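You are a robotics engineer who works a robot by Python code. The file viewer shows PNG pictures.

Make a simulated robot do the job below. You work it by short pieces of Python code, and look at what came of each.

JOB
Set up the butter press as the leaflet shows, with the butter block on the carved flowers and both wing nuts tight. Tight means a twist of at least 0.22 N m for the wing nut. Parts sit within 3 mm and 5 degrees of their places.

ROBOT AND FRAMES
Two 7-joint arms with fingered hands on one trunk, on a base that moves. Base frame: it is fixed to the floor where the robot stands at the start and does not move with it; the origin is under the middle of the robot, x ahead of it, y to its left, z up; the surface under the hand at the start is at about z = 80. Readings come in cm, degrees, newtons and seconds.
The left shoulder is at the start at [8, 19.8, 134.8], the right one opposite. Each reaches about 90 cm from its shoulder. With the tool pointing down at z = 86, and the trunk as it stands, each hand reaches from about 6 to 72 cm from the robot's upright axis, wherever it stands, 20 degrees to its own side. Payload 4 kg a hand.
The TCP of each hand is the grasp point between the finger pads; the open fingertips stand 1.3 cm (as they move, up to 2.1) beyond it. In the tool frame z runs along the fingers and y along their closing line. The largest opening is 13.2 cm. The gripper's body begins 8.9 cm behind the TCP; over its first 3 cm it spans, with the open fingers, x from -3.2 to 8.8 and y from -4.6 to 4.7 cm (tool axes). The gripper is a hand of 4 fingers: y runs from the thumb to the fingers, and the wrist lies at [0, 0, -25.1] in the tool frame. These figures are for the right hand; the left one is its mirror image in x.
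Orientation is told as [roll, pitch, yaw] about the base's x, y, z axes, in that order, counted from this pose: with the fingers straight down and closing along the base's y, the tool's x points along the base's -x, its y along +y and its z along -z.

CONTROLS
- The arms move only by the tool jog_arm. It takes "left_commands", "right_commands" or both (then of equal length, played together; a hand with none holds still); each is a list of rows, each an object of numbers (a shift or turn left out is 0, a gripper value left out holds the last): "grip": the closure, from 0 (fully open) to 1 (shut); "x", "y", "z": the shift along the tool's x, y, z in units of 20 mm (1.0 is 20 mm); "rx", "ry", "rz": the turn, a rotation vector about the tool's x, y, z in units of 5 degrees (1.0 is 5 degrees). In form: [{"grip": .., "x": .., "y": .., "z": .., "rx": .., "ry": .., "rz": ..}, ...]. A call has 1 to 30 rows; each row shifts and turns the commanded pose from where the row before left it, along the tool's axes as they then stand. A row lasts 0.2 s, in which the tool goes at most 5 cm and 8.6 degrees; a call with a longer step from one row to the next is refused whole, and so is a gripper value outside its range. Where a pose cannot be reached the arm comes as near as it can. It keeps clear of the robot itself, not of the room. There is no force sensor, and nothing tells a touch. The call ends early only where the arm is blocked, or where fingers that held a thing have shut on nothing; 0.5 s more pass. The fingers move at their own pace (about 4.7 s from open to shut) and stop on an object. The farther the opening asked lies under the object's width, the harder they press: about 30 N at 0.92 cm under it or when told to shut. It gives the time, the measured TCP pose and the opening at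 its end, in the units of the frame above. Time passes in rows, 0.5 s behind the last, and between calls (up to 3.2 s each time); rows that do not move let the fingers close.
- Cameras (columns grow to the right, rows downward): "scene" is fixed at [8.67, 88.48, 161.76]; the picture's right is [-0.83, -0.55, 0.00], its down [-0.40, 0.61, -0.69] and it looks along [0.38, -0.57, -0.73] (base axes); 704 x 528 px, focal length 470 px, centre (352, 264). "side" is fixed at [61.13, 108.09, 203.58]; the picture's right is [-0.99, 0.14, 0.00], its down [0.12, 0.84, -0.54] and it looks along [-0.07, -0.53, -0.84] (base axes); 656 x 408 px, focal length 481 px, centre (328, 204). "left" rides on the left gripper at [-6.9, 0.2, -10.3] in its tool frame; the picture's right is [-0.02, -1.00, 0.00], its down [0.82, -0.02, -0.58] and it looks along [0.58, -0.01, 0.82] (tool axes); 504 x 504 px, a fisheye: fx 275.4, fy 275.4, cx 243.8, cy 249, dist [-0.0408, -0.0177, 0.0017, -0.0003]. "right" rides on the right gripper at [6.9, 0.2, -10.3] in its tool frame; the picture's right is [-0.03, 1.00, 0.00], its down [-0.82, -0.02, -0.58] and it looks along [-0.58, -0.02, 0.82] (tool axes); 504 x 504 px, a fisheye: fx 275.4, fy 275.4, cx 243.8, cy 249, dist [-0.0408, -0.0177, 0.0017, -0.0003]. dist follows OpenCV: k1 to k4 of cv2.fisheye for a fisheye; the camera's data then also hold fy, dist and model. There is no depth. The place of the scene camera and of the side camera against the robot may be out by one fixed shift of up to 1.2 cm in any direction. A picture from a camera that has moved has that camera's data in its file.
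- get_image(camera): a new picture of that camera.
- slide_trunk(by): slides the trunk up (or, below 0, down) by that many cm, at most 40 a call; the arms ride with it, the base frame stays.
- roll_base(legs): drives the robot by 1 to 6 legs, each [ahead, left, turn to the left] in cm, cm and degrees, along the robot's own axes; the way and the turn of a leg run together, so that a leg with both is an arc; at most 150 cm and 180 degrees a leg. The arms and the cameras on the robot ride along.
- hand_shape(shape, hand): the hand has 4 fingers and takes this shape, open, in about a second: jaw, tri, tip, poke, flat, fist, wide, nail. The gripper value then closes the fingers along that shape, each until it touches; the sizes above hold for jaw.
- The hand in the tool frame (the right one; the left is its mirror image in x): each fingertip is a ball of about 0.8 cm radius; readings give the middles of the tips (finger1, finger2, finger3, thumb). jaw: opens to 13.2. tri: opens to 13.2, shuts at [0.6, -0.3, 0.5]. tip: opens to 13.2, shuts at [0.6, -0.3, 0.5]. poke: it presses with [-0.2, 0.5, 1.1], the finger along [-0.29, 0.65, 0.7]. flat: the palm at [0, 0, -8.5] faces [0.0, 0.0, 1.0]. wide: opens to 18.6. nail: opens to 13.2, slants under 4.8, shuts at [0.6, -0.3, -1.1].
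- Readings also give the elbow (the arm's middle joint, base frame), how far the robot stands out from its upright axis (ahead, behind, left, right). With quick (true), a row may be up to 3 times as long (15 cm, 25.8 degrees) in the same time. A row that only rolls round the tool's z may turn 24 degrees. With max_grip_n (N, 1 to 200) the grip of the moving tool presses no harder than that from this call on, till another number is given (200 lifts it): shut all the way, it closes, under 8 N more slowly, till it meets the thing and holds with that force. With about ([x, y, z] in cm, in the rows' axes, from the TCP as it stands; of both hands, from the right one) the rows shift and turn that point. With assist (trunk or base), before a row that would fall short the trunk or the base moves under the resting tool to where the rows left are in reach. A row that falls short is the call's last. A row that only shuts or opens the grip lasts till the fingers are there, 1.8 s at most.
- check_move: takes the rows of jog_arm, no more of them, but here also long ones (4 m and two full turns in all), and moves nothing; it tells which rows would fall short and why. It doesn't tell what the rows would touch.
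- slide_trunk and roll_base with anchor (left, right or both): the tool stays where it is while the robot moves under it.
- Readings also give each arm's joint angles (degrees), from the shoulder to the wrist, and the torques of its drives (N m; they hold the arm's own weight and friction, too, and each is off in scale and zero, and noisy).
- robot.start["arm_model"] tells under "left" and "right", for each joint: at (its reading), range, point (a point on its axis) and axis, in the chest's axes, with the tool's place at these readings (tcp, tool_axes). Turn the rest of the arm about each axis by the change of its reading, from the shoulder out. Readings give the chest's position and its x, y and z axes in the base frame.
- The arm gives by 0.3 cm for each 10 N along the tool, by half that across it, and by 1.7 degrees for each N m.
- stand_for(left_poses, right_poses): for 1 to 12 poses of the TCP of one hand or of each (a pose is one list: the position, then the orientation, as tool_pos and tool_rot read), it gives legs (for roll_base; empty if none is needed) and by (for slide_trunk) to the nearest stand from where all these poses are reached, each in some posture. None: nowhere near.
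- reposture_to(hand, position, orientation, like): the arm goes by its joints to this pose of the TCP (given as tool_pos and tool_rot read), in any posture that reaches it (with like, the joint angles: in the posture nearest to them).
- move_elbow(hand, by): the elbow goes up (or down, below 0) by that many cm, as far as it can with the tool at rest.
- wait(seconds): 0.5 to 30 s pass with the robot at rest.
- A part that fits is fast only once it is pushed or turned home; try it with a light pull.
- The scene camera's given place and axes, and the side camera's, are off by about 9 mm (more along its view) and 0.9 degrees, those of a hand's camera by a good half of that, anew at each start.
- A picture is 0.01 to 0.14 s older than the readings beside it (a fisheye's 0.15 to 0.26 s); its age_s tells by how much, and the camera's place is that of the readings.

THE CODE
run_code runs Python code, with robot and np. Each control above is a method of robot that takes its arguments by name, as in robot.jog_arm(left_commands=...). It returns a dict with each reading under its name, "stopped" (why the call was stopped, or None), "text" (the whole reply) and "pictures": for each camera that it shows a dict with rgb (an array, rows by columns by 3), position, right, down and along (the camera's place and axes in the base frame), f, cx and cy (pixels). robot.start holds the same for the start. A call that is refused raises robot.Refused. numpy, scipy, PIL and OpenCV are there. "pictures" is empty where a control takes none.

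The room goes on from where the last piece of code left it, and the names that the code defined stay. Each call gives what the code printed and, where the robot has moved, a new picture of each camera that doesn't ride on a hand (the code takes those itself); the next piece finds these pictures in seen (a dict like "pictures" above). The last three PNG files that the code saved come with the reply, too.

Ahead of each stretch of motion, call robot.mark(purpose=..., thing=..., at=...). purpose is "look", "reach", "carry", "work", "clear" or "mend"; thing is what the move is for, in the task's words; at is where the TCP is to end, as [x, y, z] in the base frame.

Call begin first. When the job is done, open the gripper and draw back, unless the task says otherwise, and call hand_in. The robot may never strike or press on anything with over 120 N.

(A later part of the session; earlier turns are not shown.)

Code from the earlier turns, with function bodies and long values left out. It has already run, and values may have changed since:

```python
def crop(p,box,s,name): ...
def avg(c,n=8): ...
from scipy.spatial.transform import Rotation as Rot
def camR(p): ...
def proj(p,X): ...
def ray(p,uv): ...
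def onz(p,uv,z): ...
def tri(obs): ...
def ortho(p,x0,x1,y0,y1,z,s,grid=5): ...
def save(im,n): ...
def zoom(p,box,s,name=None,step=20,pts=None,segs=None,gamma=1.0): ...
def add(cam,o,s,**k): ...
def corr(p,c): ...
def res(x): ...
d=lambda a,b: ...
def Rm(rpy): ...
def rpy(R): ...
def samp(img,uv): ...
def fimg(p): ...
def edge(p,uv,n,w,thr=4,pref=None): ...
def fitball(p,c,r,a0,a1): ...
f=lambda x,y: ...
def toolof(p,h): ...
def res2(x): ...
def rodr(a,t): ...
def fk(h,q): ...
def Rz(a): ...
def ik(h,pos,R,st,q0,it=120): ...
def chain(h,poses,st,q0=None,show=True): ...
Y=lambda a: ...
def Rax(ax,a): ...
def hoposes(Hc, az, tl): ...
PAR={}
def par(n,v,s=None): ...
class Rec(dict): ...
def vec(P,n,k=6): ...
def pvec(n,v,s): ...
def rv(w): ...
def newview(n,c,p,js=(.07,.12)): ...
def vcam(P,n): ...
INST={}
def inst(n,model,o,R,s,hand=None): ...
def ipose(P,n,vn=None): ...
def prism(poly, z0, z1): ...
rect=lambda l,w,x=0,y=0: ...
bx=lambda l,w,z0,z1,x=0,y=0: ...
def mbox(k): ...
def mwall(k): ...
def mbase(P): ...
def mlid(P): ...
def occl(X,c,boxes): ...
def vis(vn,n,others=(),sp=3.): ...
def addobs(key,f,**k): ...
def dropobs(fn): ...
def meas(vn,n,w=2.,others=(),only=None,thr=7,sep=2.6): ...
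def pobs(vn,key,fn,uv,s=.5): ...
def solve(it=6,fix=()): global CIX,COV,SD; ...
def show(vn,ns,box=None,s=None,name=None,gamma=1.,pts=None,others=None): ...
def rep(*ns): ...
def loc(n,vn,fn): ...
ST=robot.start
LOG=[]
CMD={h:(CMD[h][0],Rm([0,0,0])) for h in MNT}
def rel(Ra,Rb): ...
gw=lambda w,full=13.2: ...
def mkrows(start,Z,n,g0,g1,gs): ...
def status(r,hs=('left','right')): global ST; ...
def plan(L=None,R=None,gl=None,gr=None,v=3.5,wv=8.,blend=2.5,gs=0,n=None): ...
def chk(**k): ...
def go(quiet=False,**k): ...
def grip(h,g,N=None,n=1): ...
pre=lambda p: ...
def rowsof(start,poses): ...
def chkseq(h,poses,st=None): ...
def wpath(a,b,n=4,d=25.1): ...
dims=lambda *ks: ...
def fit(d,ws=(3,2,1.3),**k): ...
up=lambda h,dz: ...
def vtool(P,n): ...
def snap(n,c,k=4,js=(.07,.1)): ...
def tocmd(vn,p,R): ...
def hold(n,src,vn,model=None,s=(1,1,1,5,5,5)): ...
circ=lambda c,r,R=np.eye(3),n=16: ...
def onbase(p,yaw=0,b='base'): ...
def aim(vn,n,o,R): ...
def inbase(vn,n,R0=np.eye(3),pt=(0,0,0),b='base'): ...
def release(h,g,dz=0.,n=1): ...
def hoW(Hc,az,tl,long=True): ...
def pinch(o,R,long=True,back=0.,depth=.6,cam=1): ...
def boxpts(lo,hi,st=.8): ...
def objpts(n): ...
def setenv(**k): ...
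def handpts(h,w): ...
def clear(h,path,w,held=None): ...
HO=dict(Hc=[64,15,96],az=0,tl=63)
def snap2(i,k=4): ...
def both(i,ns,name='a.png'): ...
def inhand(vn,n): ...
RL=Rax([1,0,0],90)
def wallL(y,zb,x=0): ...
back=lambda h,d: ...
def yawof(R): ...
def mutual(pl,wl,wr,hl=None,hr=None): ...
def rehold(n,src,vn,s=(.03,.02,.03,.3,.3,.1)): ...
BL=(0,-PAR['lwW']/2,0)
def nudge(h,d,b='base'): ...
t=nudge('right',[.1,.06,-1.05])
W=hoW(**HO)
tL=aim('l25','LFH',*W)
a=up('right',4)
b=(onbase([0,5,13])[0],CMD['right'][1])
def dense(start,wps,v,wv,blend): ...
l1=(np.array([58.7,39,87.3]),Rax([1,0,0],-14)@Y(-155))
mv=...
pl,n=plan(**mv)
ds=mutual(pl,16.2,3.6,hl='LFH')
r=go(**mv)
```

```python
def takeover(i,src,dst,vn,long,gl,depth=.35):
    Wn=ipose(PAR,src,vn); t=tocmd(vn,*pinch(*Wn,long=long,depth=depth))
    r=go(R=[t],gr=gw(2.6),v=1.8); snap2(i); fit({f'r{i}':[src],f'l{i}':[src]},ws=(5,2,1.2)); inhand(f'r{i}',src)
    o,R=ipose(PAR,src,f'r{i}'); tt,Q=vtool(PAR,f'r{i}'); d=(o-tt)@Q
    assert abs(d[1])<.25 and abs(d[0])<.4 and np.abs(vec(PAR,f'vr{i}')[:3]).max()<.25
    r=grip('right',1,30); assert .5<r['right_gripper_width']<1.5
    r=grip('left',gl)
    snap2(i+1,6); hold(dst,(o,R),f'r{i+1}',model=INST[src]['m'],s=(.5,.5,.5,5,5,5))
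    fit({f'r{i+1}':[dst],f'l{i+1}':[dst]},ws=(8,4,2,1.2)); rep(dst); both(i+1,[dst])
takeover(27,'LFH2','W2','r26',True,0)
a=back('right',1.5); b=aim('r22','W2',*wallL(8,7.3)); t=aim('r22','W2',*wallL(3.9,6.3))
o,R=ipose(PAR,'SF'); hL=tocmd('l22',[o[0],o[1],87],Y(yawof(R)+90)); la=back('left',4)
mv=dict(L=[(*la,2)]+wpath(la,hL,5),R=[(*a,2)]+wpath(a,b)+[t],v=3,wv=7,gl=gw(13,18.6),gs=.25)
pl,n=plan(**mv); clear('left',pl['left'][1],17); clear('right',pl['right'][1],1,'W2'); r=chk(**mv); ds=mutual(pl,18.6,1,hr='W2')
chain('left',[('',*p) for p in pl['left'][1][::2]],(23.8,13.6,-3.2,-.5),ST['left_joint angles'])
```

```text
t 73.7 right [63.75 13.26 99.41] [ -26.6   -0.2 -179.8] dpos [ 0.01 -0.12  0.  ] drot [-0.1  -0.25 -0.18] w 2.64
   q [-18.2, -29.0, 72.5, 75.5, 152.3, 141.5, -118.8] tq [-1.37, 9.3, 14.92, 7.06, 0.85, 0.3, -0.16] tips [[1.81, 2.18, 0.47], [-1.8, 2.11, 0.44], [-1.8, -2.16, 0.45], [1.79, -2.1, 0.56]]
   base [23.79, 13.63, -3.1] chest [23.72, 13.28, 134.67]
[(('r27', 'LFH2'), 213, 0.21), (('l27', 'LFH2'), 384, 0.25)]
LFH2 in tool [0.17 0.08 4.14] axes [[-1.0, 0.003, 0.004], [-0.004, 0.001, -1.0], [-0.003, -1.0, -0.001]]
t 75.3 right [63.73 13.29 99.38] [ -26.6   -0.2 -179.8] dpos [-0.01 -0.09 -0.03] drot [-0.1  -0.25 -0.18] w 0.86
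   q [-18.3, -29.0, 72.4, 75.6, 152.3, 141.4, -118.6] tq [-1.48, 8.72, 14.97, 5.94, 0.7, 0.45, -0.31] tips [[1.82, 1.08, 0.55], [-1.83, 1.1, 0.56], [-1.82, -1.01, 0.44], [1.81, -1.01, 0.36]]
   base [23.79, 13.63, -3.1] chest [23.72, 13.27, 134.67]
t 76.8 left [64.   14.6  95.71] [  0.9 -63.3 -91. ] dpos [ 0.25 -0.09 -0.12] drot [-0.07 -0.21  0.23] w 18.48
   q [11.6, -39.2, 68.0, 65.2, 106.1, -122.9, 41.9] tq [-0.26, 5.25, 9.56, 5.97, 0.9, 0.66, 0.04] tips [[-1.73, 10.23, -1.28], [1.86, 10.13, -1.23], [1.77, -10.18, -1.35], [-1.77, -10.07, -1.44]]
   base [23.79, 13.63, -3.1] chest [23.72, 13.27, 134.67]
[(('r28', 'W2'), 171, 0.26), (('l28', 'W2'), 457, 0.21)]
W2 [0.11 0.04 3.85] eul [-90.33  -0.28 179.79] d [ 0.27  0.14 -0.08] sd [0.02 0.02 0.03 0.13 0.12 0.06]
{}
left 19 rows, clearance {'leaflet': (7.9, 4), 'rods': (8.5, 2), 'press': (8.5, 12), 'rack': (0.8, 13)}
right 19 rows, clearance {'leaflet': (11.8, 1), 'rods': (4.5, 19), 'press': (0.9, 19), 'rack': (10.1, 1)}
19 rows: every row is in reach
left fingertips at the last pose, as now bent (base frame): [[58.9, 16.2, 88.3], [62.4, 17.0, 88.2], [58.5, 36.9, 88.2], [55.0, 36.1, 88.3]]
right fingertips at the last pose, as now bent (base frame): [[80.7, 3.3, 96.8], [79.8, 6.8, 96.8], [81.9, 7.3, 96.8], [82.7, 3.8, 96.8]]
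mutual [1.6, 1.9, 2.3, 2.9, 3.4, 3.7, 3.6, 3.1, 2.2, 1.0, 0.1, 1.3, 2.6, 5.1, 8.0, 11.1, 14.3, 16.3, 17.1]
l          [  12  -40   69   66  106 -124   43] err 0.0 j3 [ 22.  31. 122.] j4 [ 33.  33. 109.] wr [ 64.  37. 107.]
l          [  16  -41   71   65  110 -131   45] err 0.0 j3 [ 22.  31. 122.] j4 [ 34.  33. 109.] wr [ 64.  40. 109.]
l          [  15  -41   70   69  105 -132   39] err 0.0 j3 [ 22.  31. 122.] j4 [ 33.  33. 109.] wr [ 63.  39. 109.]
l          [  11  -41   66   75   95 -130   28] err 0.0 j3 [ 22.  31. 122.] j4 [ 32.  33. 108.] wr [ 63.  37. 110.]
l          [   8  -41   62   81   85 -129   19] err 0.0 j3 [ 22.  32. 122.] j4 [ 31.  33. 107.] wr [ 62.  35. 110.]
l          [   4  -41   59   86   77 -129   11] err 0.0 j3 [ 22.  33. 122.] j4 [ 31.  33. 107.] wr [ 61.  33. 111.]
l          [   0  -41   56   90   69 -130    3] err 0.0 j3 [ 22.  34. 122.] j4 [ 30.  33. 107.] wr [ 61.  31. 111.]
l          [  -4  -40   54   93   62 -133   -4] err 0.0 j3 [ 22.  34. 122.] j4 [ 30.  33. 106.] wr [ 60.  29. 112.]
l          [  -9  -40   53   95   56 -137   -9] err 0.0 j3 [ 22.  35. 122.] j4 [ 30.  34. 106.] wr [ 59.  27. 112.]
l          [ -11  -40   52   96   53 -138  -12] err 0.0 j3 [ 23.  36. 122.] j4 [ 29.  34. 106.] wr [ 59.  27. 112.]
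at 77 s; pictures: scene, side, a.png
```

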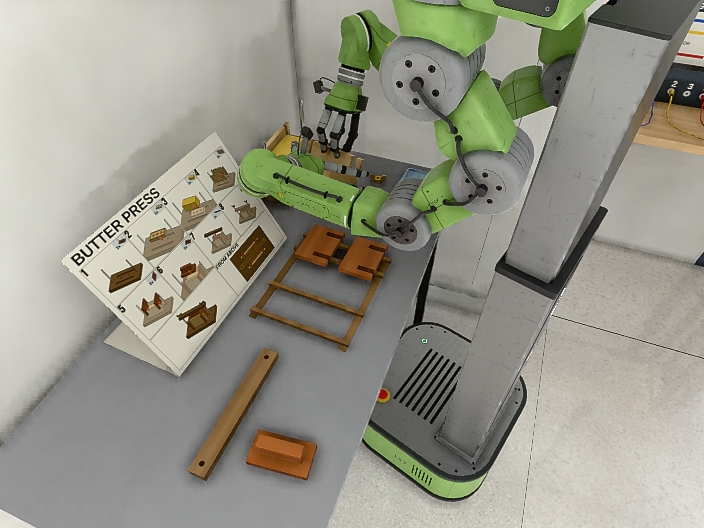

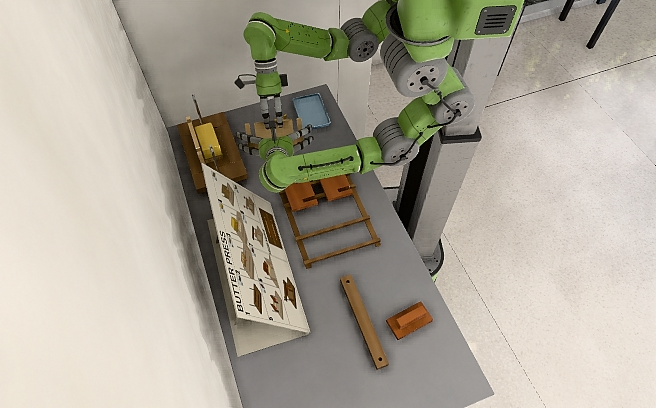

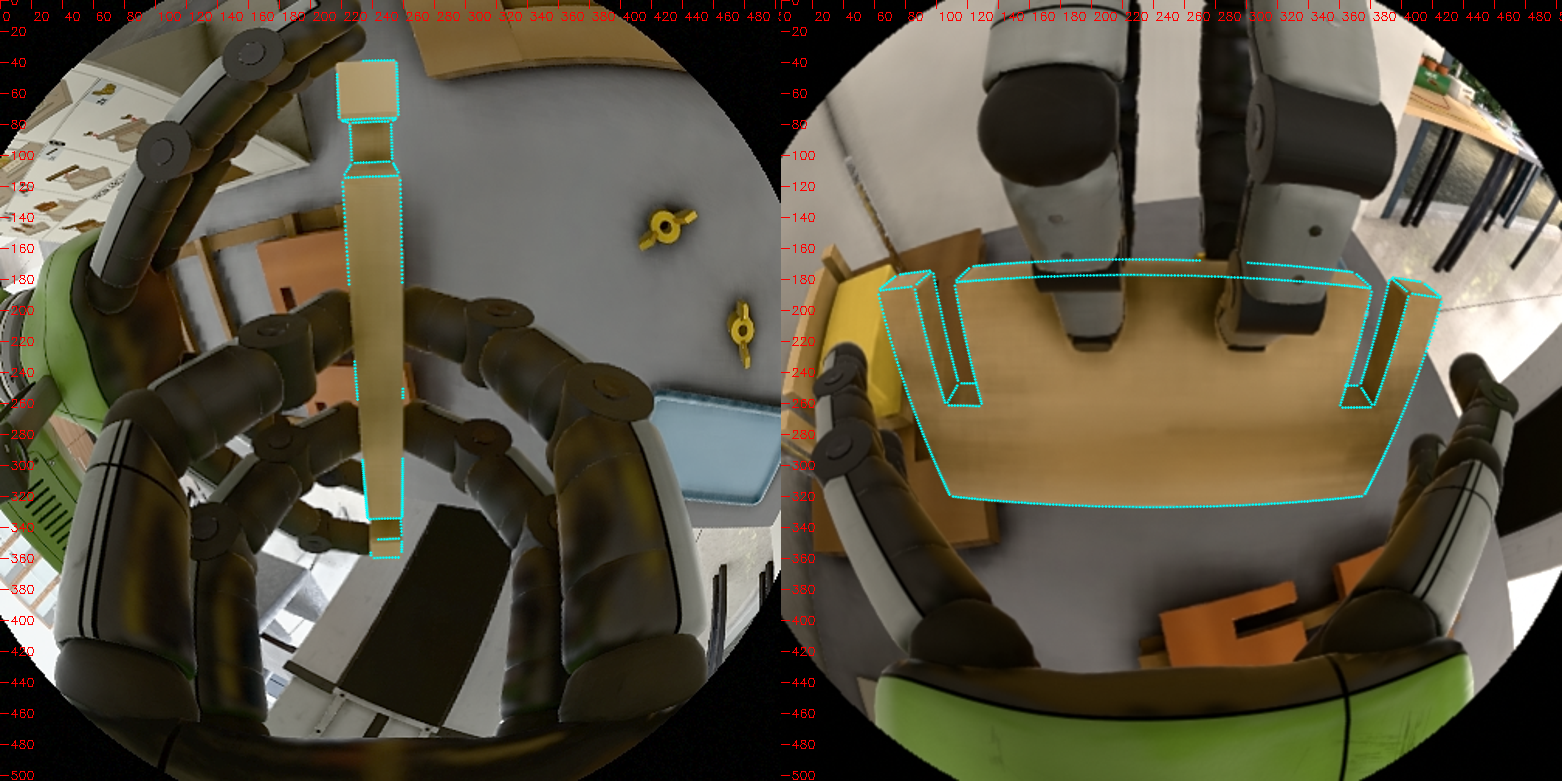

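```python
a=(CMD['right'][0]+[1.,-5.5,0],CMD['right'][1]); a2=(a[0]+[6,-2,0],Rz(-10)@Rax([1,0,0],-8)@a[1]); la=(back('left',4)[0]+[0,0,0.5],CMD['left'][1])
mid=wpath(la,hL,5); mid=[(p+[0,0,1.5*np.sin(np.pi*(i+1)/5)],R) for i,(p,R) in enumerate(mid)]
mv=dict(L=[(*la,3)]+mid,R=[(*a,2),a2]+wpath(a2,b)+[t],v=3,wv=7,gl=gw(13,18.6),gs=.25)
pl,n=plan(**mv); clear('left',pl['left'][1],17); clear('right',pl['right'][1],1,'W2'); r=chk(**mv); ds=mutual(pl,18.6,1,hr='W2')
assert 'every row' in r['text'] and min(ds[3:])>3.5
robot.mark(purpose='carry',thing='second long wall',at=list(map(float,t[0]-[0,0,6.8])))
r=go(**mv); snap2(29,6)
OC_=['W2b','butP','plateP','WF']; rehold('W2b','W2','r29')
fit({'r29':['W2b','base','WF']},ws=(5,2,1.2),others=OC_); rep('W2b','vr29'); inbase('r29','W2b',RL,BL); inbase('r29','WF',RL,BL)
show('r29',['base']+OC_,box=(80,0,380,380),s=2.6,gamma=.7,name='a.png'); show('l29',['SF','SN'],box=(0,0,504,430),s=1.6,name='b.png')
```

```text
left 20 rows, clearance {'leaflet': (8.2, 5), 'rods': (8.5, 3), 'press': (9.6, 15), 'rack': (2.0, 15)}
right 20 rows, clearance {'leaflet': (12.2, 1), 'rods': (4.5, 20), 'press': (0.9, 20), 'rack': (10.2, 1)}
20 rows: every row is in reach
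left fingertips at the last pose, as now bent (base frame): [[58.9, 16.2, 88.3], [62.4, 17.0, 88.2], [58.5, 36.9, 88.2], [55.0, 36.1, 88.3]]
right fingertips at the last pose, as now bent (base frame): [[80.7, 3.3, 96.8], [79.8, 6.8, 96.8], [81.9, 7.3, 96.8], [82.7, 3.7, 96.9]]
mutual [1.6, 2.0, 4.5, 7.2, 8.7, 8.3, 7.7, 7.1, 5.6, 3.9, 2.2, 2.5, 3.8, 4.8, 6.5, 8.7, 11.4, 14.3, 16.3, 17.1]
Traceback (most recent call last):
  File "code48", line 6, in <module>
    assert 'every row' in r['text'] and min(ds[3:])>3.5
           ^^^^^^^^^^^^^^^^^^^^^^^^^^^^^^^^^^^^^^^^^^^^
AssertionError
at 77 s; pictures: scene, side
```

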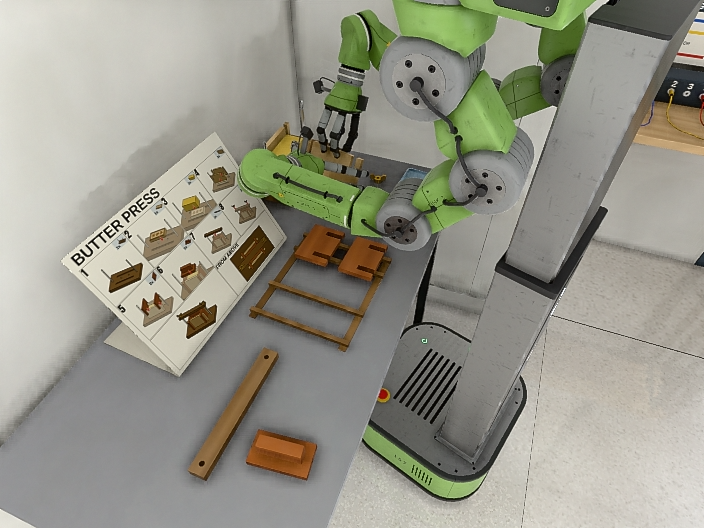

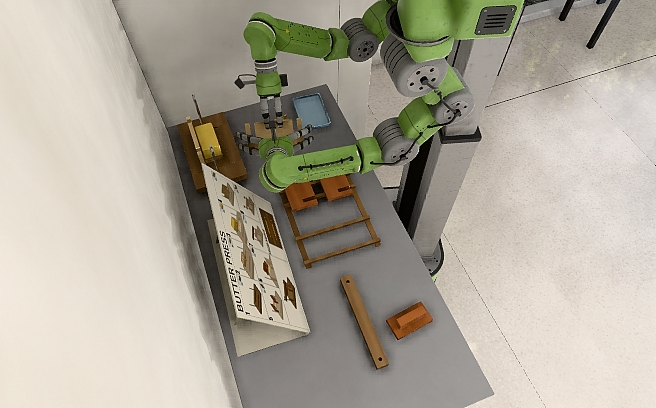

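```python
bow=lambda ps,d:[(p+np.array(d)*np.sin(np.pi*(i+1)/len(ps)),R) for i,(p,R) in enumerate(ps)]
mv=dict(L=[(*la,3)]+bow(mid,[0,2.5,0]),R=[(*a,2),a2]+bow(wpath(a2,b),[0,-1.5,0])+[t],v=3,wv=7,gl=gw(13,18.6),gs=.2)
pl,n=plan(**mv); clear('left',pl['left'][1],17); clear('right',pl['right'][1],1,'W2'); r=chk(**mv); ds=mutual(pl,18.6,1,hr='W2')
assert 'every row' in r['text'] and min(ds[3:])>3.5
robot.mark(purpose='carry',thing='second long wall',at=list(map(float,t[0]-[0,0,6.8])))
r=go(**mv); snap2(29,6)
OC_=['W2b','butP','plateP','WF']; rehold('W2b','W2','r29')
fit({'r29':['W2b','base','WF']},ws=(5,2,1.2),others=OC_); rep('W2b','vr29'); inbase('r29','W2b',RL,BL); inbase('r29','WF',RL,BL)
show('r29',['base']+OC_,box=(80,0,380,380),s=2.6,gamma=.7,name='a.png'); show('l29',['SF','SN'],box=(0,0,504,430),s=1.6,name='b.png')
```

```text
left 20 rows, clearance {'leaflet': (7.9, 5), 'rods': (8.5, 3), 'press': (9.5, 14), 'rack': (2.1, 14)}
right 20 rows, clearance {'leaflet': (12.2, 1), 'rods': (4.5, 20), 'press': (0.9, 20), 'rack': (10.2, 1)}
20 rows: every row is in reach
left fingertips at the last pose, as now bent (base frame): [[59.0, 16.2, 88.3], [62.5, 17.0, 88.2], [58.5, 36.9, 88.2], [55.0, 36.1, 88.3]]
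right fingertips at the last pose, as now bent (base frame): [[80.7, 3.3, 96.7], [79.8, 6.8, 96.7], [81.9, 7.3, 96.7], [82.7, 3.8, 96.8]]
mutual [1.6, 2.0, 4.5, 7.3, 9.0, 9.2, 9.2, 9.3, 8.3, 6.9, 5.9, 5.7, 6.5, 7.4, 8.2, 9.6, 11.8, 14.5, 16.4, 17.1]
STOPPED stopped in row 11 (left hand): the arm was blocked (arm near the robot's body); the commanded pose is now the measured one t: 79.4
left_tool_pos: [62.04, 21.26, 92.82]
left_tool_rot: [21.6, -36.2, -124.7]
left_gripper_width: 13.03
left_shape: wide
left_fingertips: [[-1.84, 7.31, 0.61], [1.84, 7.16, 0.59], [1.79, -7.29, 0.64], [-1.85, -7.28, 0.54]]
left_joint angles: [13.5, -41.7, 67.2, 77.4, 94.0, -136.3, 25.0]
left_joint torques: [-0.07, 5.1, 9.37, 5.81, 0.71, 0.57, 0.07]
left_elbow: [32.13, 32.46, 108.74]
right_tool
t 79.4 left [62.04 21.26 92.82] [  21.6  -36.2 -124.7] dpos [ 3.42 -5.33  5.83] drot [-33.71 -26.04 -48.82] w 13.03
   q [13.5, -41.7, 67.2, 77.4, 94.0, -136.3, 25.0] tq [-0.07, 5.1, 9.37, 5.81, 0.71, 0.57, 0.07] tips [[-1.84, 7.31, 0.61], [1.84, 7.16, 0.59], [1.79, -7.29, 0.64], [-1.85, -7.28, 0.54]]
t 79.4 right [72.92  4.34 98.8 ] [-12.3  -4.2 150.7] dpos [-8.24 -0.92  1.52] drot [ 10.03  -8.84 -47.11] w 0.81
   q [-11.0, -12.1, 71.5, 57.6, 134.0, 147.0, -106.1] tq [-2.12, 13.85, 16.23, 7.22, 0.66, 0.22, -0.24] tips [[1.82, 1.08, 0.55], [-1.83, 1.1, 0.56], [-1.82, -1.01, 0.44], [1.81, -1.01, 0.36]]
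   base [23.79, 13.63, -3.1] chest [23.73, 13.26, 134.67]
t: 79.4
left_tool_pos: [62.04, 21.26, 92.82]
left_tool_rot: [21.6, -36.2, -124.7]
left_gripper_width: 13.03
left_shape: wide
left_fingertips: [[-1.84, 7.31, 0.61], [1.84, 7.16, 0.59], [1.79, -7.29, 0.64], [-1.85, -7.28, 0.54]]
left_joint angles: [13.5, -41.7, 67.2, 77.4, 94.0, -136.3, 25.0]
left_joint torques: [-0.07, 5.1, 9.37, 5.81, 0.71, 0.57, 0.07]
left_elbow: [32.13, 32.46, 108.74]
right_tool_pos: [72.92, 4.34, 98.8]
right_tool_rot: [-12.3, -4.2, 150.7]
right_gripper_width: 0.81
right_shape
Traceback (most recent call last):
  File "code49", line 7, in <module>
    r=go(**mv); snap2(29,6)
  File "code11", line 48, in go
    raise RuntimeError('move ended short')
RuntimeError: move ended short
at 79 s; pictures: scene, side
```

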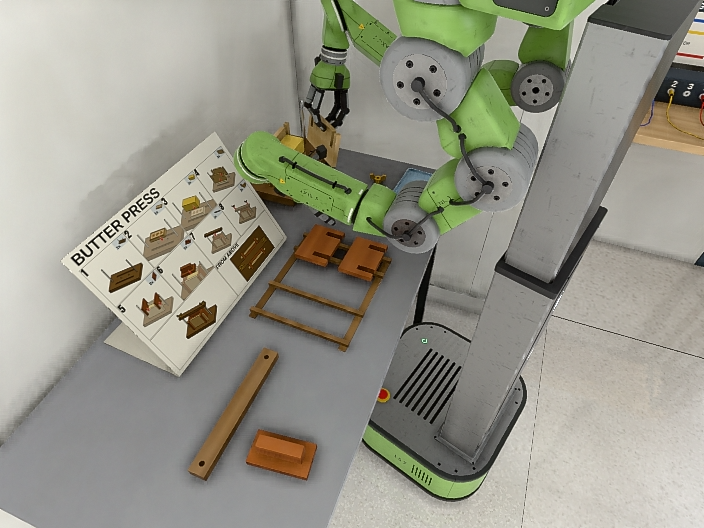

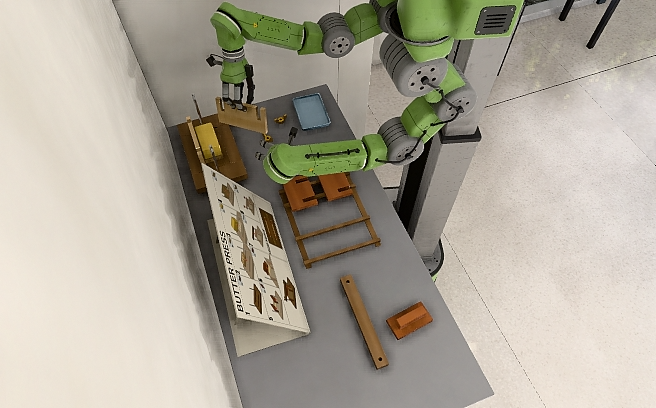

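```python
robot.mark(purpose='mend',thing='left elbow, away from the trunk',at=list(map(float,CMD['left'][0])))
r=robot.move_elbow(hand='left',by=-5.5); status(r,['left']); print(r['left_elbow'])
snap2(30,1)
b=aim('r30','W2',*wallL(8,7.3)); t=aim('r30','W2',*wallL(3.9,6.3)); o,R=ipose(PAR,'SF'); hL=tocmd('l30',[o[0],o[1],86.5],Y(yawof(R)+90))
mv=dict(L=bow(wpath(CMD['left'],hL,4),[0,2,1.5]),R=bow(wpath(CMD['right'],b),[0,-1,0])+[t],v=3,wv=7)
pl,n=plan(**mv); clear('left',pl['left'][1],13); clear('right',pl['right'][1],1,'W2'); r=chk(**mv); ds=mutual(pl,13,1,hr='W2')
assert 'every row' in r['text'] and min(ds)>3.5
robot.mark(purpose='carry',thing='second long wall',at=list(map(float,t[0]-[0,0,6.8])))
r=go(**mv); snap2(29,6)
OC_=['W2b','butP','plateP','WF']; rehold('W2b','W2','r29')
fit({'r29':['W2b','base','WF']},ws=(5,2,1.2),others=OC_); rep('W2b','vr29'); inbase('r29','W2b',RL,BL); inbase('r29','WF',RL,BL)
show('r29',['base']+OC_,box=(80,0,380,380),s=2.6,gamma=.7,name='a.png'); show('l29',['SF','SN'],box=(0,0,504,430),s=1.6,name='b.png')
```

```text
t 80.5 left [62.13 21.25 92.73] [  21.6  -36.3 -124.7] dpos [ 0.09 -0.01 -0.09] drot [ 0.   -0.09 -0.04] w 13.03
   q [13.6, -41.0, 66.1, 78.7, 95.1, -137.5, 26.4] tq [-0.5, 4.49, 9.49, 6.2, 0.67, 0.59, 0.04] tips [[-1.84, 7.31, 0.61], [1.84, 7.16, 0.59], [1.79, -7.29, 0.64], [-1.85, -7.28, 0.54]]
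   base [23.79, 13.63, -3.1] chest [23.96, 13.36, 134.33]
[32.02, 32.4, 107.89]
left 12 rows, clearance {'leaflet': (8.4, 12), 'rods': (12.6, 1), 'press': (10.6, 6), 'rack': (2.8, 12)}
right 12 rows, clearance {'leaflet': (16.4, 12), 'rods': (4.4, 12), 'press': (0.9, 12), 'rack': (14.7, 1)}
12 rows: every row is in reach
left fingertips at the last pose, as now bent (base frame): [[58.3, 19.2, 85.9], [61.8, 19.9, 85.9], [59.0, 34.2, 85.9], [55.5, 33.5, 86.0]]
right fingertips at the last pose, as now bent (base frame): [[80.5, 3.4, 96.7], [79.7, 6.9, 96.7], [81.7, 7.4, 96.7], [82.6, 3.9, 96.8]]
mutual [7.5, 7.5, 7.8, 8.6, 9.8, 10.9, 11.6, 12.6, 14.0, 15.9, 17.5, 18.0]
STOPPED stopped in row 4 (left hand): the arm was blocked (arm near the robot's body); the commanded pose is now the measured one t: 81.7
left_tool_pos: [61.65, 22.35, 92.14]
left_tool_rot: [21.7, -30.2, -129.4]
left_gripper_width: 13.03
left_shape: wide
left_fingertips: [[-1.84, 7.31, 0.61], [1.84, 7.16, 0.59], [1.79, -7.29, 0.64], [-1.85, -7.28, 0.54]]
left_joint angles: [12.5, -41.3, 65.1, 81.4, 91.2, -138.7, 21.6]
left_joint torques: [0.13, 5.21, 9.24, 5.88, 0.5, 0.63, 0.0]
left_elbow: [32.14, 32.43, 107.94]
right_tool_p
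t 81.7 left [61.65 22.35 92.14] [  21.7  -30.2 -129.4] dpos [ 3.   -4.28  5.66] drot [-30.76 -21.42 -44.02] w 13.03
   q [12.5, -41.3, 65.1, 81.4, 91.2, -138.7, 21.6] tq [0.13, 5.21, 9.24, 5.88, 0.5, 0.63, 0.0] tips [[-1.84, 7.31, 0.61], [1.84, 7.16, 0.59], [1.79, -7.29, 0.64], [-1.85, -7.28, 0.54]]
t 81.7 right [73.46  3.98 98.75] [-10.5  -4.7 144.4] dpos [-7.69 -1.44  1.56] drot [  8.63  -7.98 -40.49] w 0.81
   q [-11.3, -10.6, 71.8, 55.5, 131.9, 147.3, -100.9] tq [-1.31, 13.52, 16.6, 6.58, 0.55, 0.2, -0.27] tips [[1.82, 1.08, 0.55], [-1.83, 1.1, 0.56], [-1.82, -1.01, 0.44], [1.81, -1.01, 0.36]]
   base [23.79, 13.63, -3.1] chest [23.93, 13.34, 134.33]
t: 81.7
left_tool_pos: [61.65, 22.35, 92.14]
left_tool_rot: [21.7, -30.2, -129.4]
left_gripper_width: 13.03
left_shape: wide
left_fingertips: [[-1.84, 7.31, 0.61], [1.84, 7.16, 0.59], [1.79, -7.29, 0.64], [-1.85, -7.28, 0.54]]
left_joint angles: [12.5, -41.3, 65.1, 81.4, 91.2, -138.7, 21.6]
left_joint torques: [0.13, 5.21, 9.24, 5.88, 0.5, 0.63, 0.0]
left_elbow: [32.14, 32.43, 107.94]
right_tool_pos: [73.46, 3.98, 98.75]
right_tool_rot: [-10.5, -4.7, 144.4]
right_gripper_width: 0.81
right_shape:
Traceback (most recent call last):
  File "code50", line 10, in <module>
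    r=go(**mv); snap2(29,6)
  File "code11", line 48, in go
    raise RuntimeError('move ended short')
RuntimeError: move ended short
at 82 s; pictures: scene, side
```

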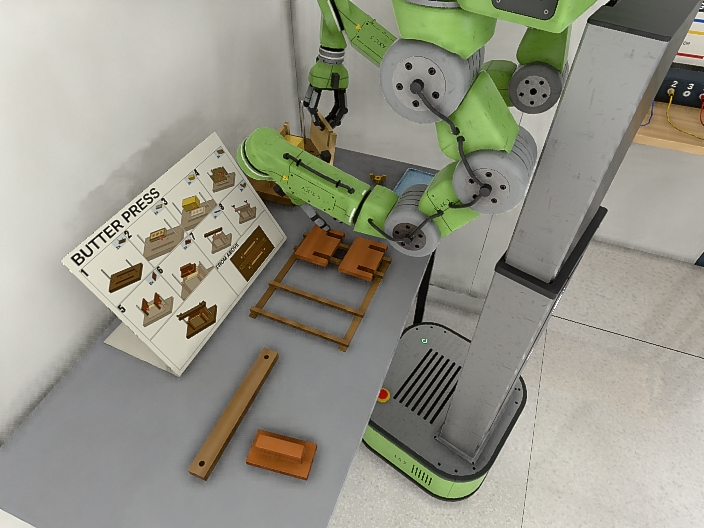

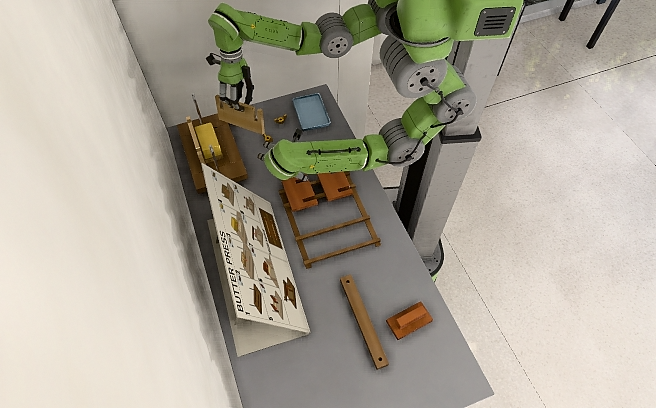

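```python
print(LOG[-2][0]['text'][-260:]); print(ST['text'][-260:])
stn=(23.55,13.25,-3.2,-.7)
def fkw(h,q,st=None):
    st=st or stn; x,R,P,_=fk(h,q); Q=Rz(st[2]); c=np.array([st[0],st[1],135+st[3]])+Q@[.5,.15,0]; return Q@x+c,Q@R,P
print(fkw('left',ST['left_joint angles'])[0],ST['left_tool_pos'])
for q0 in ([-10,-15,8,120,62,-150,-3],[-10,-28,30,110,58,-145,-8]):
    q1,e,P=ik('left',*hL,stn,q0); print(q1,e)
    path=[fkw('left',np.array(ST['left_joint angles'])*(1-s)+q1*s)[:2] for s in np.linspace(0,1,12)]; clear('left',path,13); print(np.array([p for p,R in path[::2]]))
for r_,c_ in LOG:
    q=r_['left_joint angles']; print(r_['t'],q[:3],fk('left',q)[2][2],bool(r_.get('stopped'))) if q[1]<-35 else None
```

```text
112.52]
trunk travel left (down, up): [-75.6, 8.4]
robot x, y, heading: [23.79, 13.63, -3.1]
stands out: [58.2, 27.5, 32.6, 27.7]
chest position: [23.96, 13.36, 134.33]
chest axes: [[0.9984, -0.0568, -0.0017], [0.0568, 0.9984, -0.0003], [0.0017, 0.0002, 1.0]]
1, 27.7]
chest position: [23.93, 13.34, 134.33]
chest axes: [[0.9984, -0.0568, -0.0015], [0.0568, 0.9984, -0.0001], [0.0015, 0.0001, 1.0]]
stopped in row 4 (left hand): the arm was blocked (arm near the robot's body); the commanded pose is now the measured one
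[61.63 22.33 92.24] [61.65, 22.35, 92.14]
[  -9.72  -16.71   12.38  120.65   68.76 -157.87    2.53] 0.006006213059024997
left 12 rows, clearance {'leaflet': (8.4, 12), 'rods': (13.2, 1), 'press': (9.6, 5), 'rack': (1.1, 8)}
[[61.63 22.33 92.24]
 [60.61 22.73 90.03]
 [59.8  23.38 88.31]
 [59.21 24.2  87.11]
 [58.84 25.14 86.44]
 [58.67 26.14 86.33]]
[  -9.72  -28.13   32.39  108.52   60.6  -148.38   -5.64] 0.0004215062921732753
left 12 rows, clearance {'leaflet': (8.4, 12), 'rods': (13.2, 1), 'press': (9.7, 5), 'rack': (1.6, 8)}
[[61.63 22.33 92.24]
 [60.72 22.74 90.3 ]
 [59.97 23.38 88.74]
 [59.38 24.2  87.58]
 [58.97 25.13 86.83]
 [58.72 26.13 86.49]]
19.3 [21.8, -36.0, 55.0] [ -1.48  15.99 -13.57] False
20.9 [21.8, -36.0, 55.0] [ -1.48  15.99 -13.57] False
22.8 [21.8, -35.9, 55.0] [ -1.46  16.   -13.59] False
24.8 [21.8, -35.9, 55.0] [ -1.46  16.   -13.59] False
27.4 [21.8, -36.0, 55.0] [ -1.48  15.99 -13.57] False
29.1 [21.9, -36.1, 55.0] [ -1.5   15.97 -13.55] False
30.3 [21.8, -36.0, 54.9] [ -1.48  15.99 -13.57] False
32.0 [21.9, -36.2, 55.0] [ -1.52  15.96 -13.53] False
35.7 [21.8, -37.5, 58.0] [ -1.81  15.86 -13.31] False
38.1 [21.8, -37.9, 58.8] [ -1.9   15.83 -13.23] False
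40.1 [21.8, -37.9, 58.8] [ -1.9   15.83 -13.23] False
44.4 [21.9, -38.7, 60.1] [ -2.06  15.74 -13.09] False
45.3 [21.9, -38.7, 60.0] [ -2.06  15.74 -13.09] False
46.7 [21.9, -38.7, 60.1] [ -2.06  15.74 -13.09] False
51.0 [11.3, -36.2, 62.5] [ -2.04  17.71 -13.53] False
52.5 [11.4, -37.2, 64.5] [ -2.27  17.65 -13.36] False
54.2 [11.4, -37.2, 64.6] [ -2.27  17.65 -13.36] False
56.2 [11.5, -37.3, 64.5] [ -2.29  17.63 -13.34] False
59.5 [29.5, -41.3, 54.1] [ -1.97  14.2  -12.6 ] True
72.2 [11.6, -39.2, 68.0] [ -2.71  17.52 -13.  ] False
73.7 [11.6, -39.2, 67.9] [ -2.71  17.52 -13.  ] False
75.3 [11.5, -39.3, 68.0] [ -2.74  17.54 -12.98] False
76.8 [11.6, -39.2, 68.0] [ -2.71  17.52 -13.  ] False
79.4 [13.5, -41.7, 67.2] [ -3.18  17.05 -12.52] True
80.5 [13.6, -41.0, 66.1] [ -3.03  17.07 -12.66] False
81.7 [12.5, -41.3, 65.1] [ -3.14  17.26 -12.6 ] True
at 82 s; pictures: none, as the robot has not moved
```

```python
hL=(hL[0]+[0,0,.9],hL[1]); q1,e,P=ik('left',*hL,stn,[-10,-20,18,117,66,-156,0]); print(q1,e)
clear('left',[fkw('left',np.array(ST['left_joint angles'])*(1-s)+q1*s)[:2] for s in np.linspace(0,1,12)],13)
snap('r30','right',1); b=aim('r30','W2',*wallL(8,7.3)); t=aim('r30','W2',*wallL(3.9,6.3))
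mv=dict(R=wpath(CMD['right'],b)+[t],v=3,wv=7); pl,n=plan(**mv); clear('right',pl['right'][1],1,'W2'); r=chk(**mv); assert 'every row' in r['text']
robot.mark(purpose='carry',thing='second long wall',at=list(map(float,t[0]-[0,0,6.8])))
r=go(**mv)
robot.mark(purpose='reach',thing='first short wall',at=list(map(float,hL[0])))
r=robot.reposture_to(hand='left',position=list(map(float,hL[0])),orientation=list(map(float,rpy(hL[1]))),like=list(map(float,q1))); CMD['left']=hL; status(r)
snap2(29,6)
OC_=['W2b','butP','plateP','WF']; rehold('W2b','W2','r29')
fit({'r29':['W2b','base','WF']},ws=(5,2,1.2),others=OC_); rep('W2b','vr29'); inbase('r29','W2b',RL,BL); inbase('r29','WF',RL,BL)
show('r29',['base']+OC_,box=(80,0,380,380),s=2.6,gamma=.7,name='a.png'); show('l29',['SF','SN'],box=(0,0,504,430),s=1.6,name='b.png')
```

```text
[  -9.71  -21.36   21.67  116.43   70.05 -159.29    3.82] 0.0010093540502214473
left 12 rows, clearance {'leaflet': (8.9, 12), 'rods': (13.2, 1), 'press': (9.9, 5), 'rack': (2.0, 8)}
right 10 rows, clearance {'leaflet': (16.4, 10), 'rods': (4.3, 10), 'press': (0.8, 10), 'rack': (14.7, 2)}
10 rows: every row is in reach
right fingertips at the last pose, as now bent (base frame): [[80.6, 3.4, 96.7], [79.8, 6.9, 96.7], [81.9, 7.4, 96.7], [82.7, 3.9, 96.8]]
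t 84.2 right [81.14  5.44 97.15] [  0.5  -0.2 103.5] dpos [-0.11  0.02 -0.1 ] drot [-0.18  0.   -0.26] w 0.81
   q [-16.9, 19.2, 46.9, 44.8, 122.5, 144.8, -57.4] tq [-0.91, 20.27, 16.79, 7.68, 0.22, 0.02, -0.23] tips [[1.82, 1.08, 0.55], [-1.83, 1.1, 0.56], [-1.82, -1.01, 0.44], [1.81, -1.01, 0.36]]
   base [23.79, 13.63, -3.1] chest [24.0, 13.38, 134.33]
STOPPED stopped (left hand): the arm was blocked (arm near the robot's body); the commanded pose is now the measured one t: 84.9
left_tool_pos: [61.69, 22.36, 92.19]
left_tool_rot: [21.7, -30.3, -129.4]
left_gripper_width: 13.03
left_shape: wide
left_fingertips: [[-1.84, 7.31, 0.61], [1.84, 7.16, 0.59], [1.79, -7.29, 0.64], [-1.85, -7.28, 0.54]]
left_joint angles: [12.5, -41.4, 65.3, 81.4, 91.3, -138.9, 21.8]
left_joint torques: [-0.17, 4.22, 9.25, 6.11, 0.59, 0.56, -0.02]
left_elbow: [31.35, 32.75, 107.76]
right_to
t 84.9 left [61.69 22.36 92.19] [  21.7  -30.3 -129.4] dpos [ 3.04 -4.27  4.81] drot [-30.79 -21.52 -44.04] w 13.03
   q [12.5, -41.4, 65.3, 81.4, 91.3, -138.9, 21.8] tq [-0.17, 4.22, 9.25, 6.11, 0.59, 0.56, -0.02] tips [[-1.84, 7.31, 0.61], [1.84, 7.16, 0.59], [1.79, -7.29, 0.64], [-1.85, -7.28, 0.54]]
t 84.9 right [81.19  5.42 97.13] [  0.4  -0.2 103.6] dpos [-0.06 -0.   -0.12] drot [-0.09  0.   -0.36] w 0.81
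   q [-16.8, 19.2, 46.8, 44.9, 122.6, 144.7, -57.3] tq [-1.74, 19.26, 16.97, 6.74, 0.19, 0.1, -0.16] tips [[1.82, 1.08, 0.55], [-1.83, 1.1, 0.56], [-1.82, -1.01, 0.44], [1.81, -1.01, 0.36]]
   base [23.79, 13.63, -3.1] chest [24.01, 13.38, 134.33]
[(('r29', 'W2b'), 168, 0.17), (('r29', 'base'), 131, 0.17), (('r29', 'WF'), 99, 0.1)]
W2b [0.12 0.05 3.86] eul [-90.39  -0.48 179.82] d [0.06 0.2  0.03] sd [0.02 0.01 0.02 0.14 0.14 0.06]
vr29 [ 0.07 -0.02 -0.   -0.03 -0.05 -0.  ] sd [0.03 0.03 0.03 0.08 0.08 0.08]
{}
W2b in base [-0.02  3.9   6.25] rot [-0.06  0.2   0.19]
WF in base [-0.   -3.65 -0.49] rot [-0.05 -0.2   0.06]
at 85 s; pictures: scene, side, a.png, b.png
```

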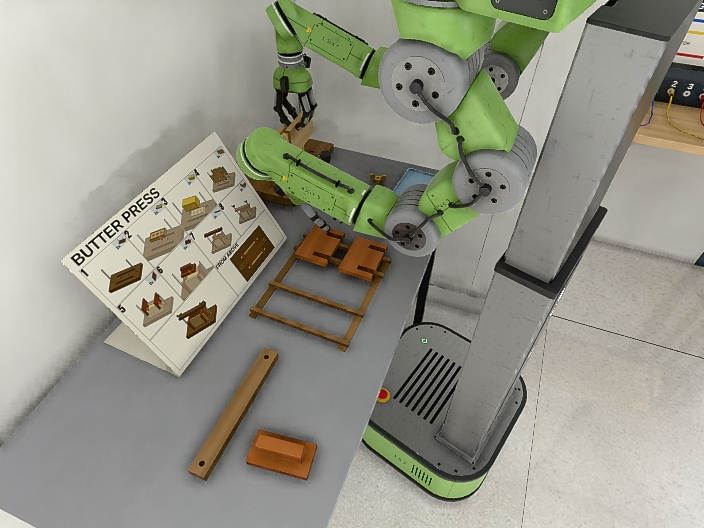

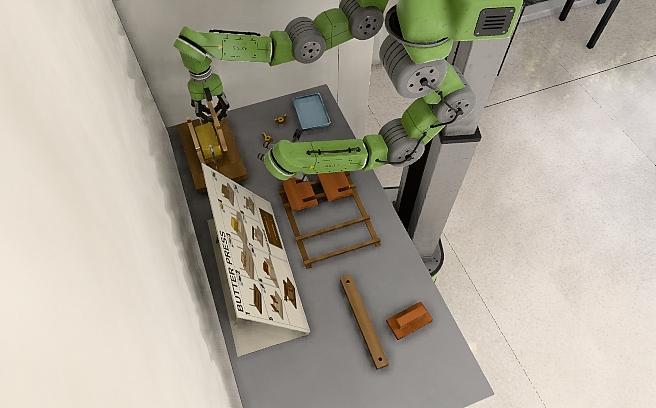

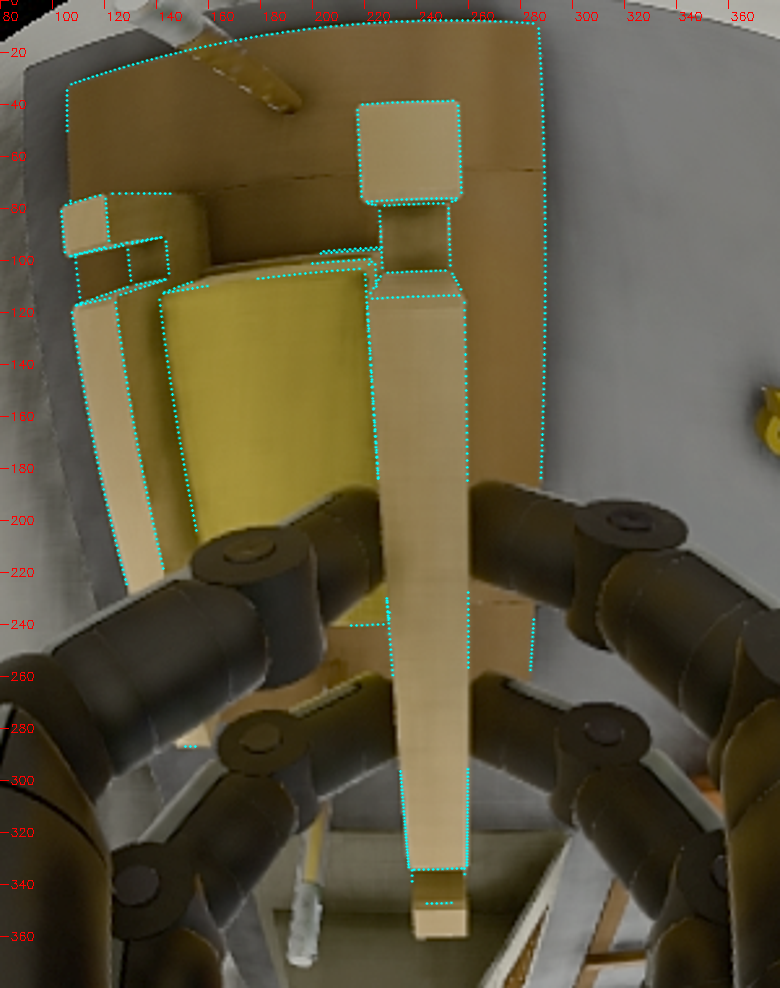

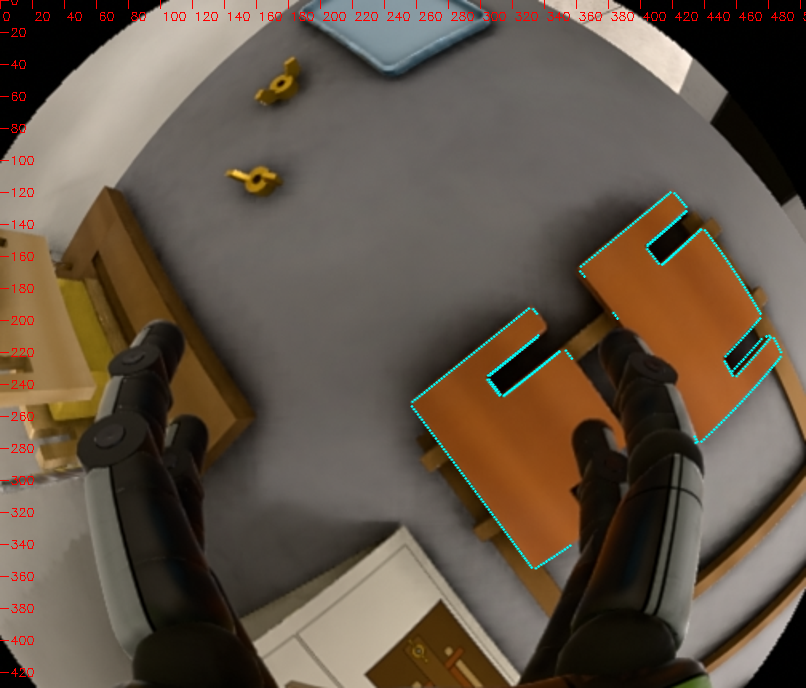

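```python
CMD['left']=(np.array(ST['left_tool_pos']),Rm(ST['left_tool_rot']))
l1=(CMD['left'][0]+[2.2,-.3,-1.6],CMD['left'][1]); print(ik('left',*l1,stn,ST['left_joint angles'])[0])
t=aim('r29','W2b',*wallL(3.7,2.0))
mv=dict(L=[l1],R=[t],v=1.2,blend=1.5); pl,n=plan(**mv); clear('left',pl['left'][1],13); r=chk(**mv); ds=mutual(pl,13,1,hr='W2b'); assert 'every row' in r['text'] and min(ds)>4
robot.mark(purpose='carry',thing='second long wall',at=list(map(float,t[0]-[0,0,2.5])))
r=go(**mv); snap('r31','right',6)
fit({'r31':['W2b','base','WF']},ws=(5,2,1.2),others=OC_); rep('W2b','vr31'); inbase('r31','W2b',RL,BL)
clear('left',[fkw('left',np.array(ST['left_joint angles'])*(1-s)+q1*s)[:2] for s in np.linspace(0,1,12)],13)
```

```text
[  11.36  -34.63   60.99   77.07   88.44 -135.23   19.06]
left 5 rows, clearance {'leaflet': (7.1, 5), 'rods': (10.9, 5), 'press': (8.5, 5), 'rack': (3.4, 5)}
5 rows: every row is in reach
left fingertips at the last pose, as now bent (base frame): [[69.0, 17.2, 93.3], [70.9, 19.7, 91.5], [58.8, 26.1, 86.8], [56.8, 23.8, 88.7]]
right fingertips at the last pose, as now bent (base frame): [[80.8, 3.5, 92.5], [80.0, 7.0, 92.5], [82.0, 7.5, 92.5], [82.8, 4.0, 92.5]]
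mutual [12.0, 11.6, 11.0, 10.5, 10.4]
t 86.4 left [63.84 22.02 90.52] [  21.6  -30.3 -129.4] dpos [-0.05 -0.04 -0.07] drot [ 0.1 -0.  -0. ] w 13.03
   q [11.4, -35.1, 61.3, 77.3, 88.2, -135.0, 18.8] tq [-0.67, 5.51, 9.52, 6.3, 0.53, 0.6, 0.07] tips [[-1.84, 7.31, 0.61], [1.84, 7.16, 0.59], [1.79, -7.29, 0.64], [-1.85, -7.28, 0.54]]
t 86.4 right [81.32  5.4  92.92] [  0.4  -0.3 103.6] dpos [-0.13 -0.06 -0.07] drot [-0.03  0.1  -0.55] w 0.81
   q [-16.8, 20.1, 38.6, 47.9, 129.0, 136.1, -51.0] tq [-1.79, 18.4, 17.76, 7.54, 0.16, 0.1, -0.16] tips [[1.82, 1.08, 0.55], [-1.83, 1.1, 0.56], [-1.82, -1.01, 0.44], [1.81, -1.01, 0.36]]
   base [23.79, 13.63, -3.1] chest [23.86, 13.46, 134.32]
[(('r31', 'W2b'), 174, 0.15), (('r31', 'base'), 113, 0.19), (('r31', 'WF'), 125, 0.12)]
W2b [0.12 0.05 3.86] eul [-90.36  -0.53 179.82] d [0.03 0.25 0.02] sd [0.02 0.01 0.02 0.11 0.11 0.05]
vr31 [ 0.05  0.03 -0.    0.   -0.04 -0.04] sd [0.02 0.03 0.03 0.07 0.08 0.07]
{}
W2b in base [-0.06  3.76  1.99] rot [-0.03  0.21  0.14]
left 12 rows, clearance {'leaflet': (7.1, 1), 'rods': (11.0, 1), 'press': (8.0, 3), 'rack': (1.3, 7)}
at 86 s; pictures: scene, side
```

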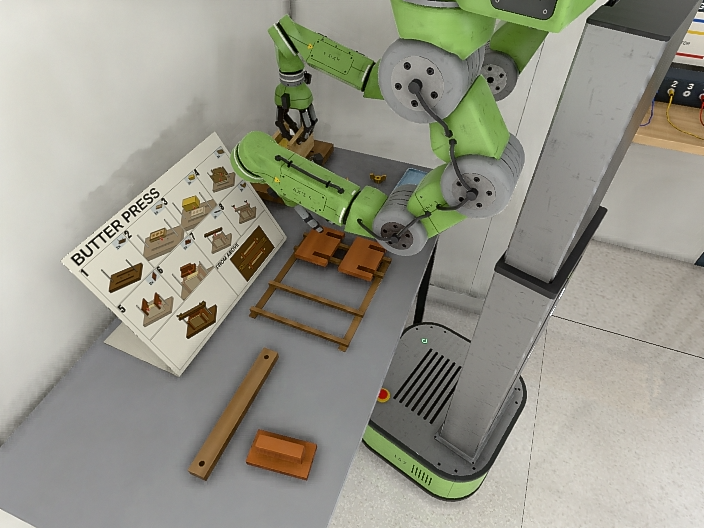

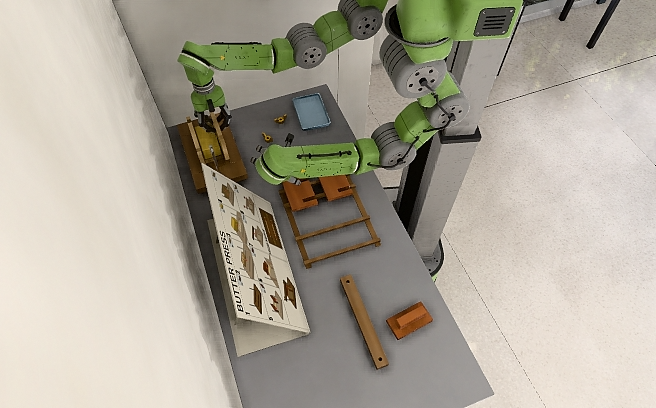

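```python
t=nudge('right',[.04,-.09,-1.72]); r=go(R=[t],v=.6,blend=1.2); snap('r32','right',6)
fit({'r32':['W2b','base','WF']},ws=(4,2,1.2),others=OC_); p,w=inbase('r32','W2b',RL,BL)
dx,dy=-.8*p[0],.8*(3.635-p[1]); assert abs(dx)<.25 and abs(dy)<.25 and p[2]>0
t=nudge('right',[dx,dy,-.72-p[2]]); robot.mark(purpose='work',thing='second long wall, into its groove',at=list(map(float,t[0])))
r=go(R=[nudge('right',[dx,dy,-.05]),t],v=.25,blend=1); snap('r33','right',6)
rehold('W2c','W2b','r33',s=(.05,.05,.1,.5,.5,.2)); OC_[0]='W2c'
fit({'r33':['W2c','base','WF']},ws=(5,2,1.2),others=OC_); rep('W2c','vr33'); inbase('r33','W2c',RL,BL)
show('r33',['base']+OC_,box=(40,0,380,440),s=2,gamma=.7,name='a.png')
```

```text
t 87.5 right [81.64  5.51 91.24] [  0.4  -0.2 103.5] dpos [ 0.11 -0.01 -0.03] drot [-0.03  0.2  -0.45] w 0.81
   q [-16.9, 20.9, 35.4, 48.2, 131.5, 132.5, -48.5] tq [-0.98, 19.72, 16.67, 7.55, 0.26, 0.04, -0.17] tips [[1.82, 1.08, 0.55], [-1.83, 1.1, 0.56], [-1.82, -1.01, 0.44], [1.81, -1.01, 0.36]]
   base [23.79, 13.63, -3.1] chest [23.86, 13.47, 134.32]
[(('r32', 'W2b'), 177, 0.15), (('r32', 'base'), 115, 0.15), (('r32', 'WF'), 136, 0.1)]
W2b in base [0.01 3.64 0.44] rot [0.04 0.26 0.16]
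t 88.8 right [81.63  5.43 90.45] [  0.3  -0.2 103.5] dpos [ 0.1  -0.09  0.34] drot [ 0.07  0.2  -0.45] w 0.81
   q [-16.8, 21.3, 33.8, 48.4, 133.0, 130.4, -47.1] tq [-0.62, 16.88, 14.0, 5.03, 0.19, 0.01, -0.09] tips [[1.82, 1.08, 0.55], [-1.8, 1.13, 0.39], [-1.82, -1.01, 0.44], [1.81, -1.01, 0.36]]
   base [23.79, 13.63, -3.1] chest [23.81, 13.46, 134.33]
[(('r33', 'W2c'), 170, 0.16), (('r33', 'base'), 103, 0.15), (('r33', 'WF'), 139, 0.11)]
W2c [0.1  0.05 3.83] eul [-90.29  -0.18 179.81] d [-0.05 -0.32 -0.01] sd [0.02 0.02 0.02 0.17 0.15 0.06]
vr33 [-0.09  0.03 -0.02  0.    0.03  0.01] sd [0.02 0.02 0.02 0.07 0.08 0.07]
{}
W2c in base [ 0.03  3.64 -0.48] rot [-0.03 -0.13  0.13]
at 89 s; pictures: scene, side, a.png
```

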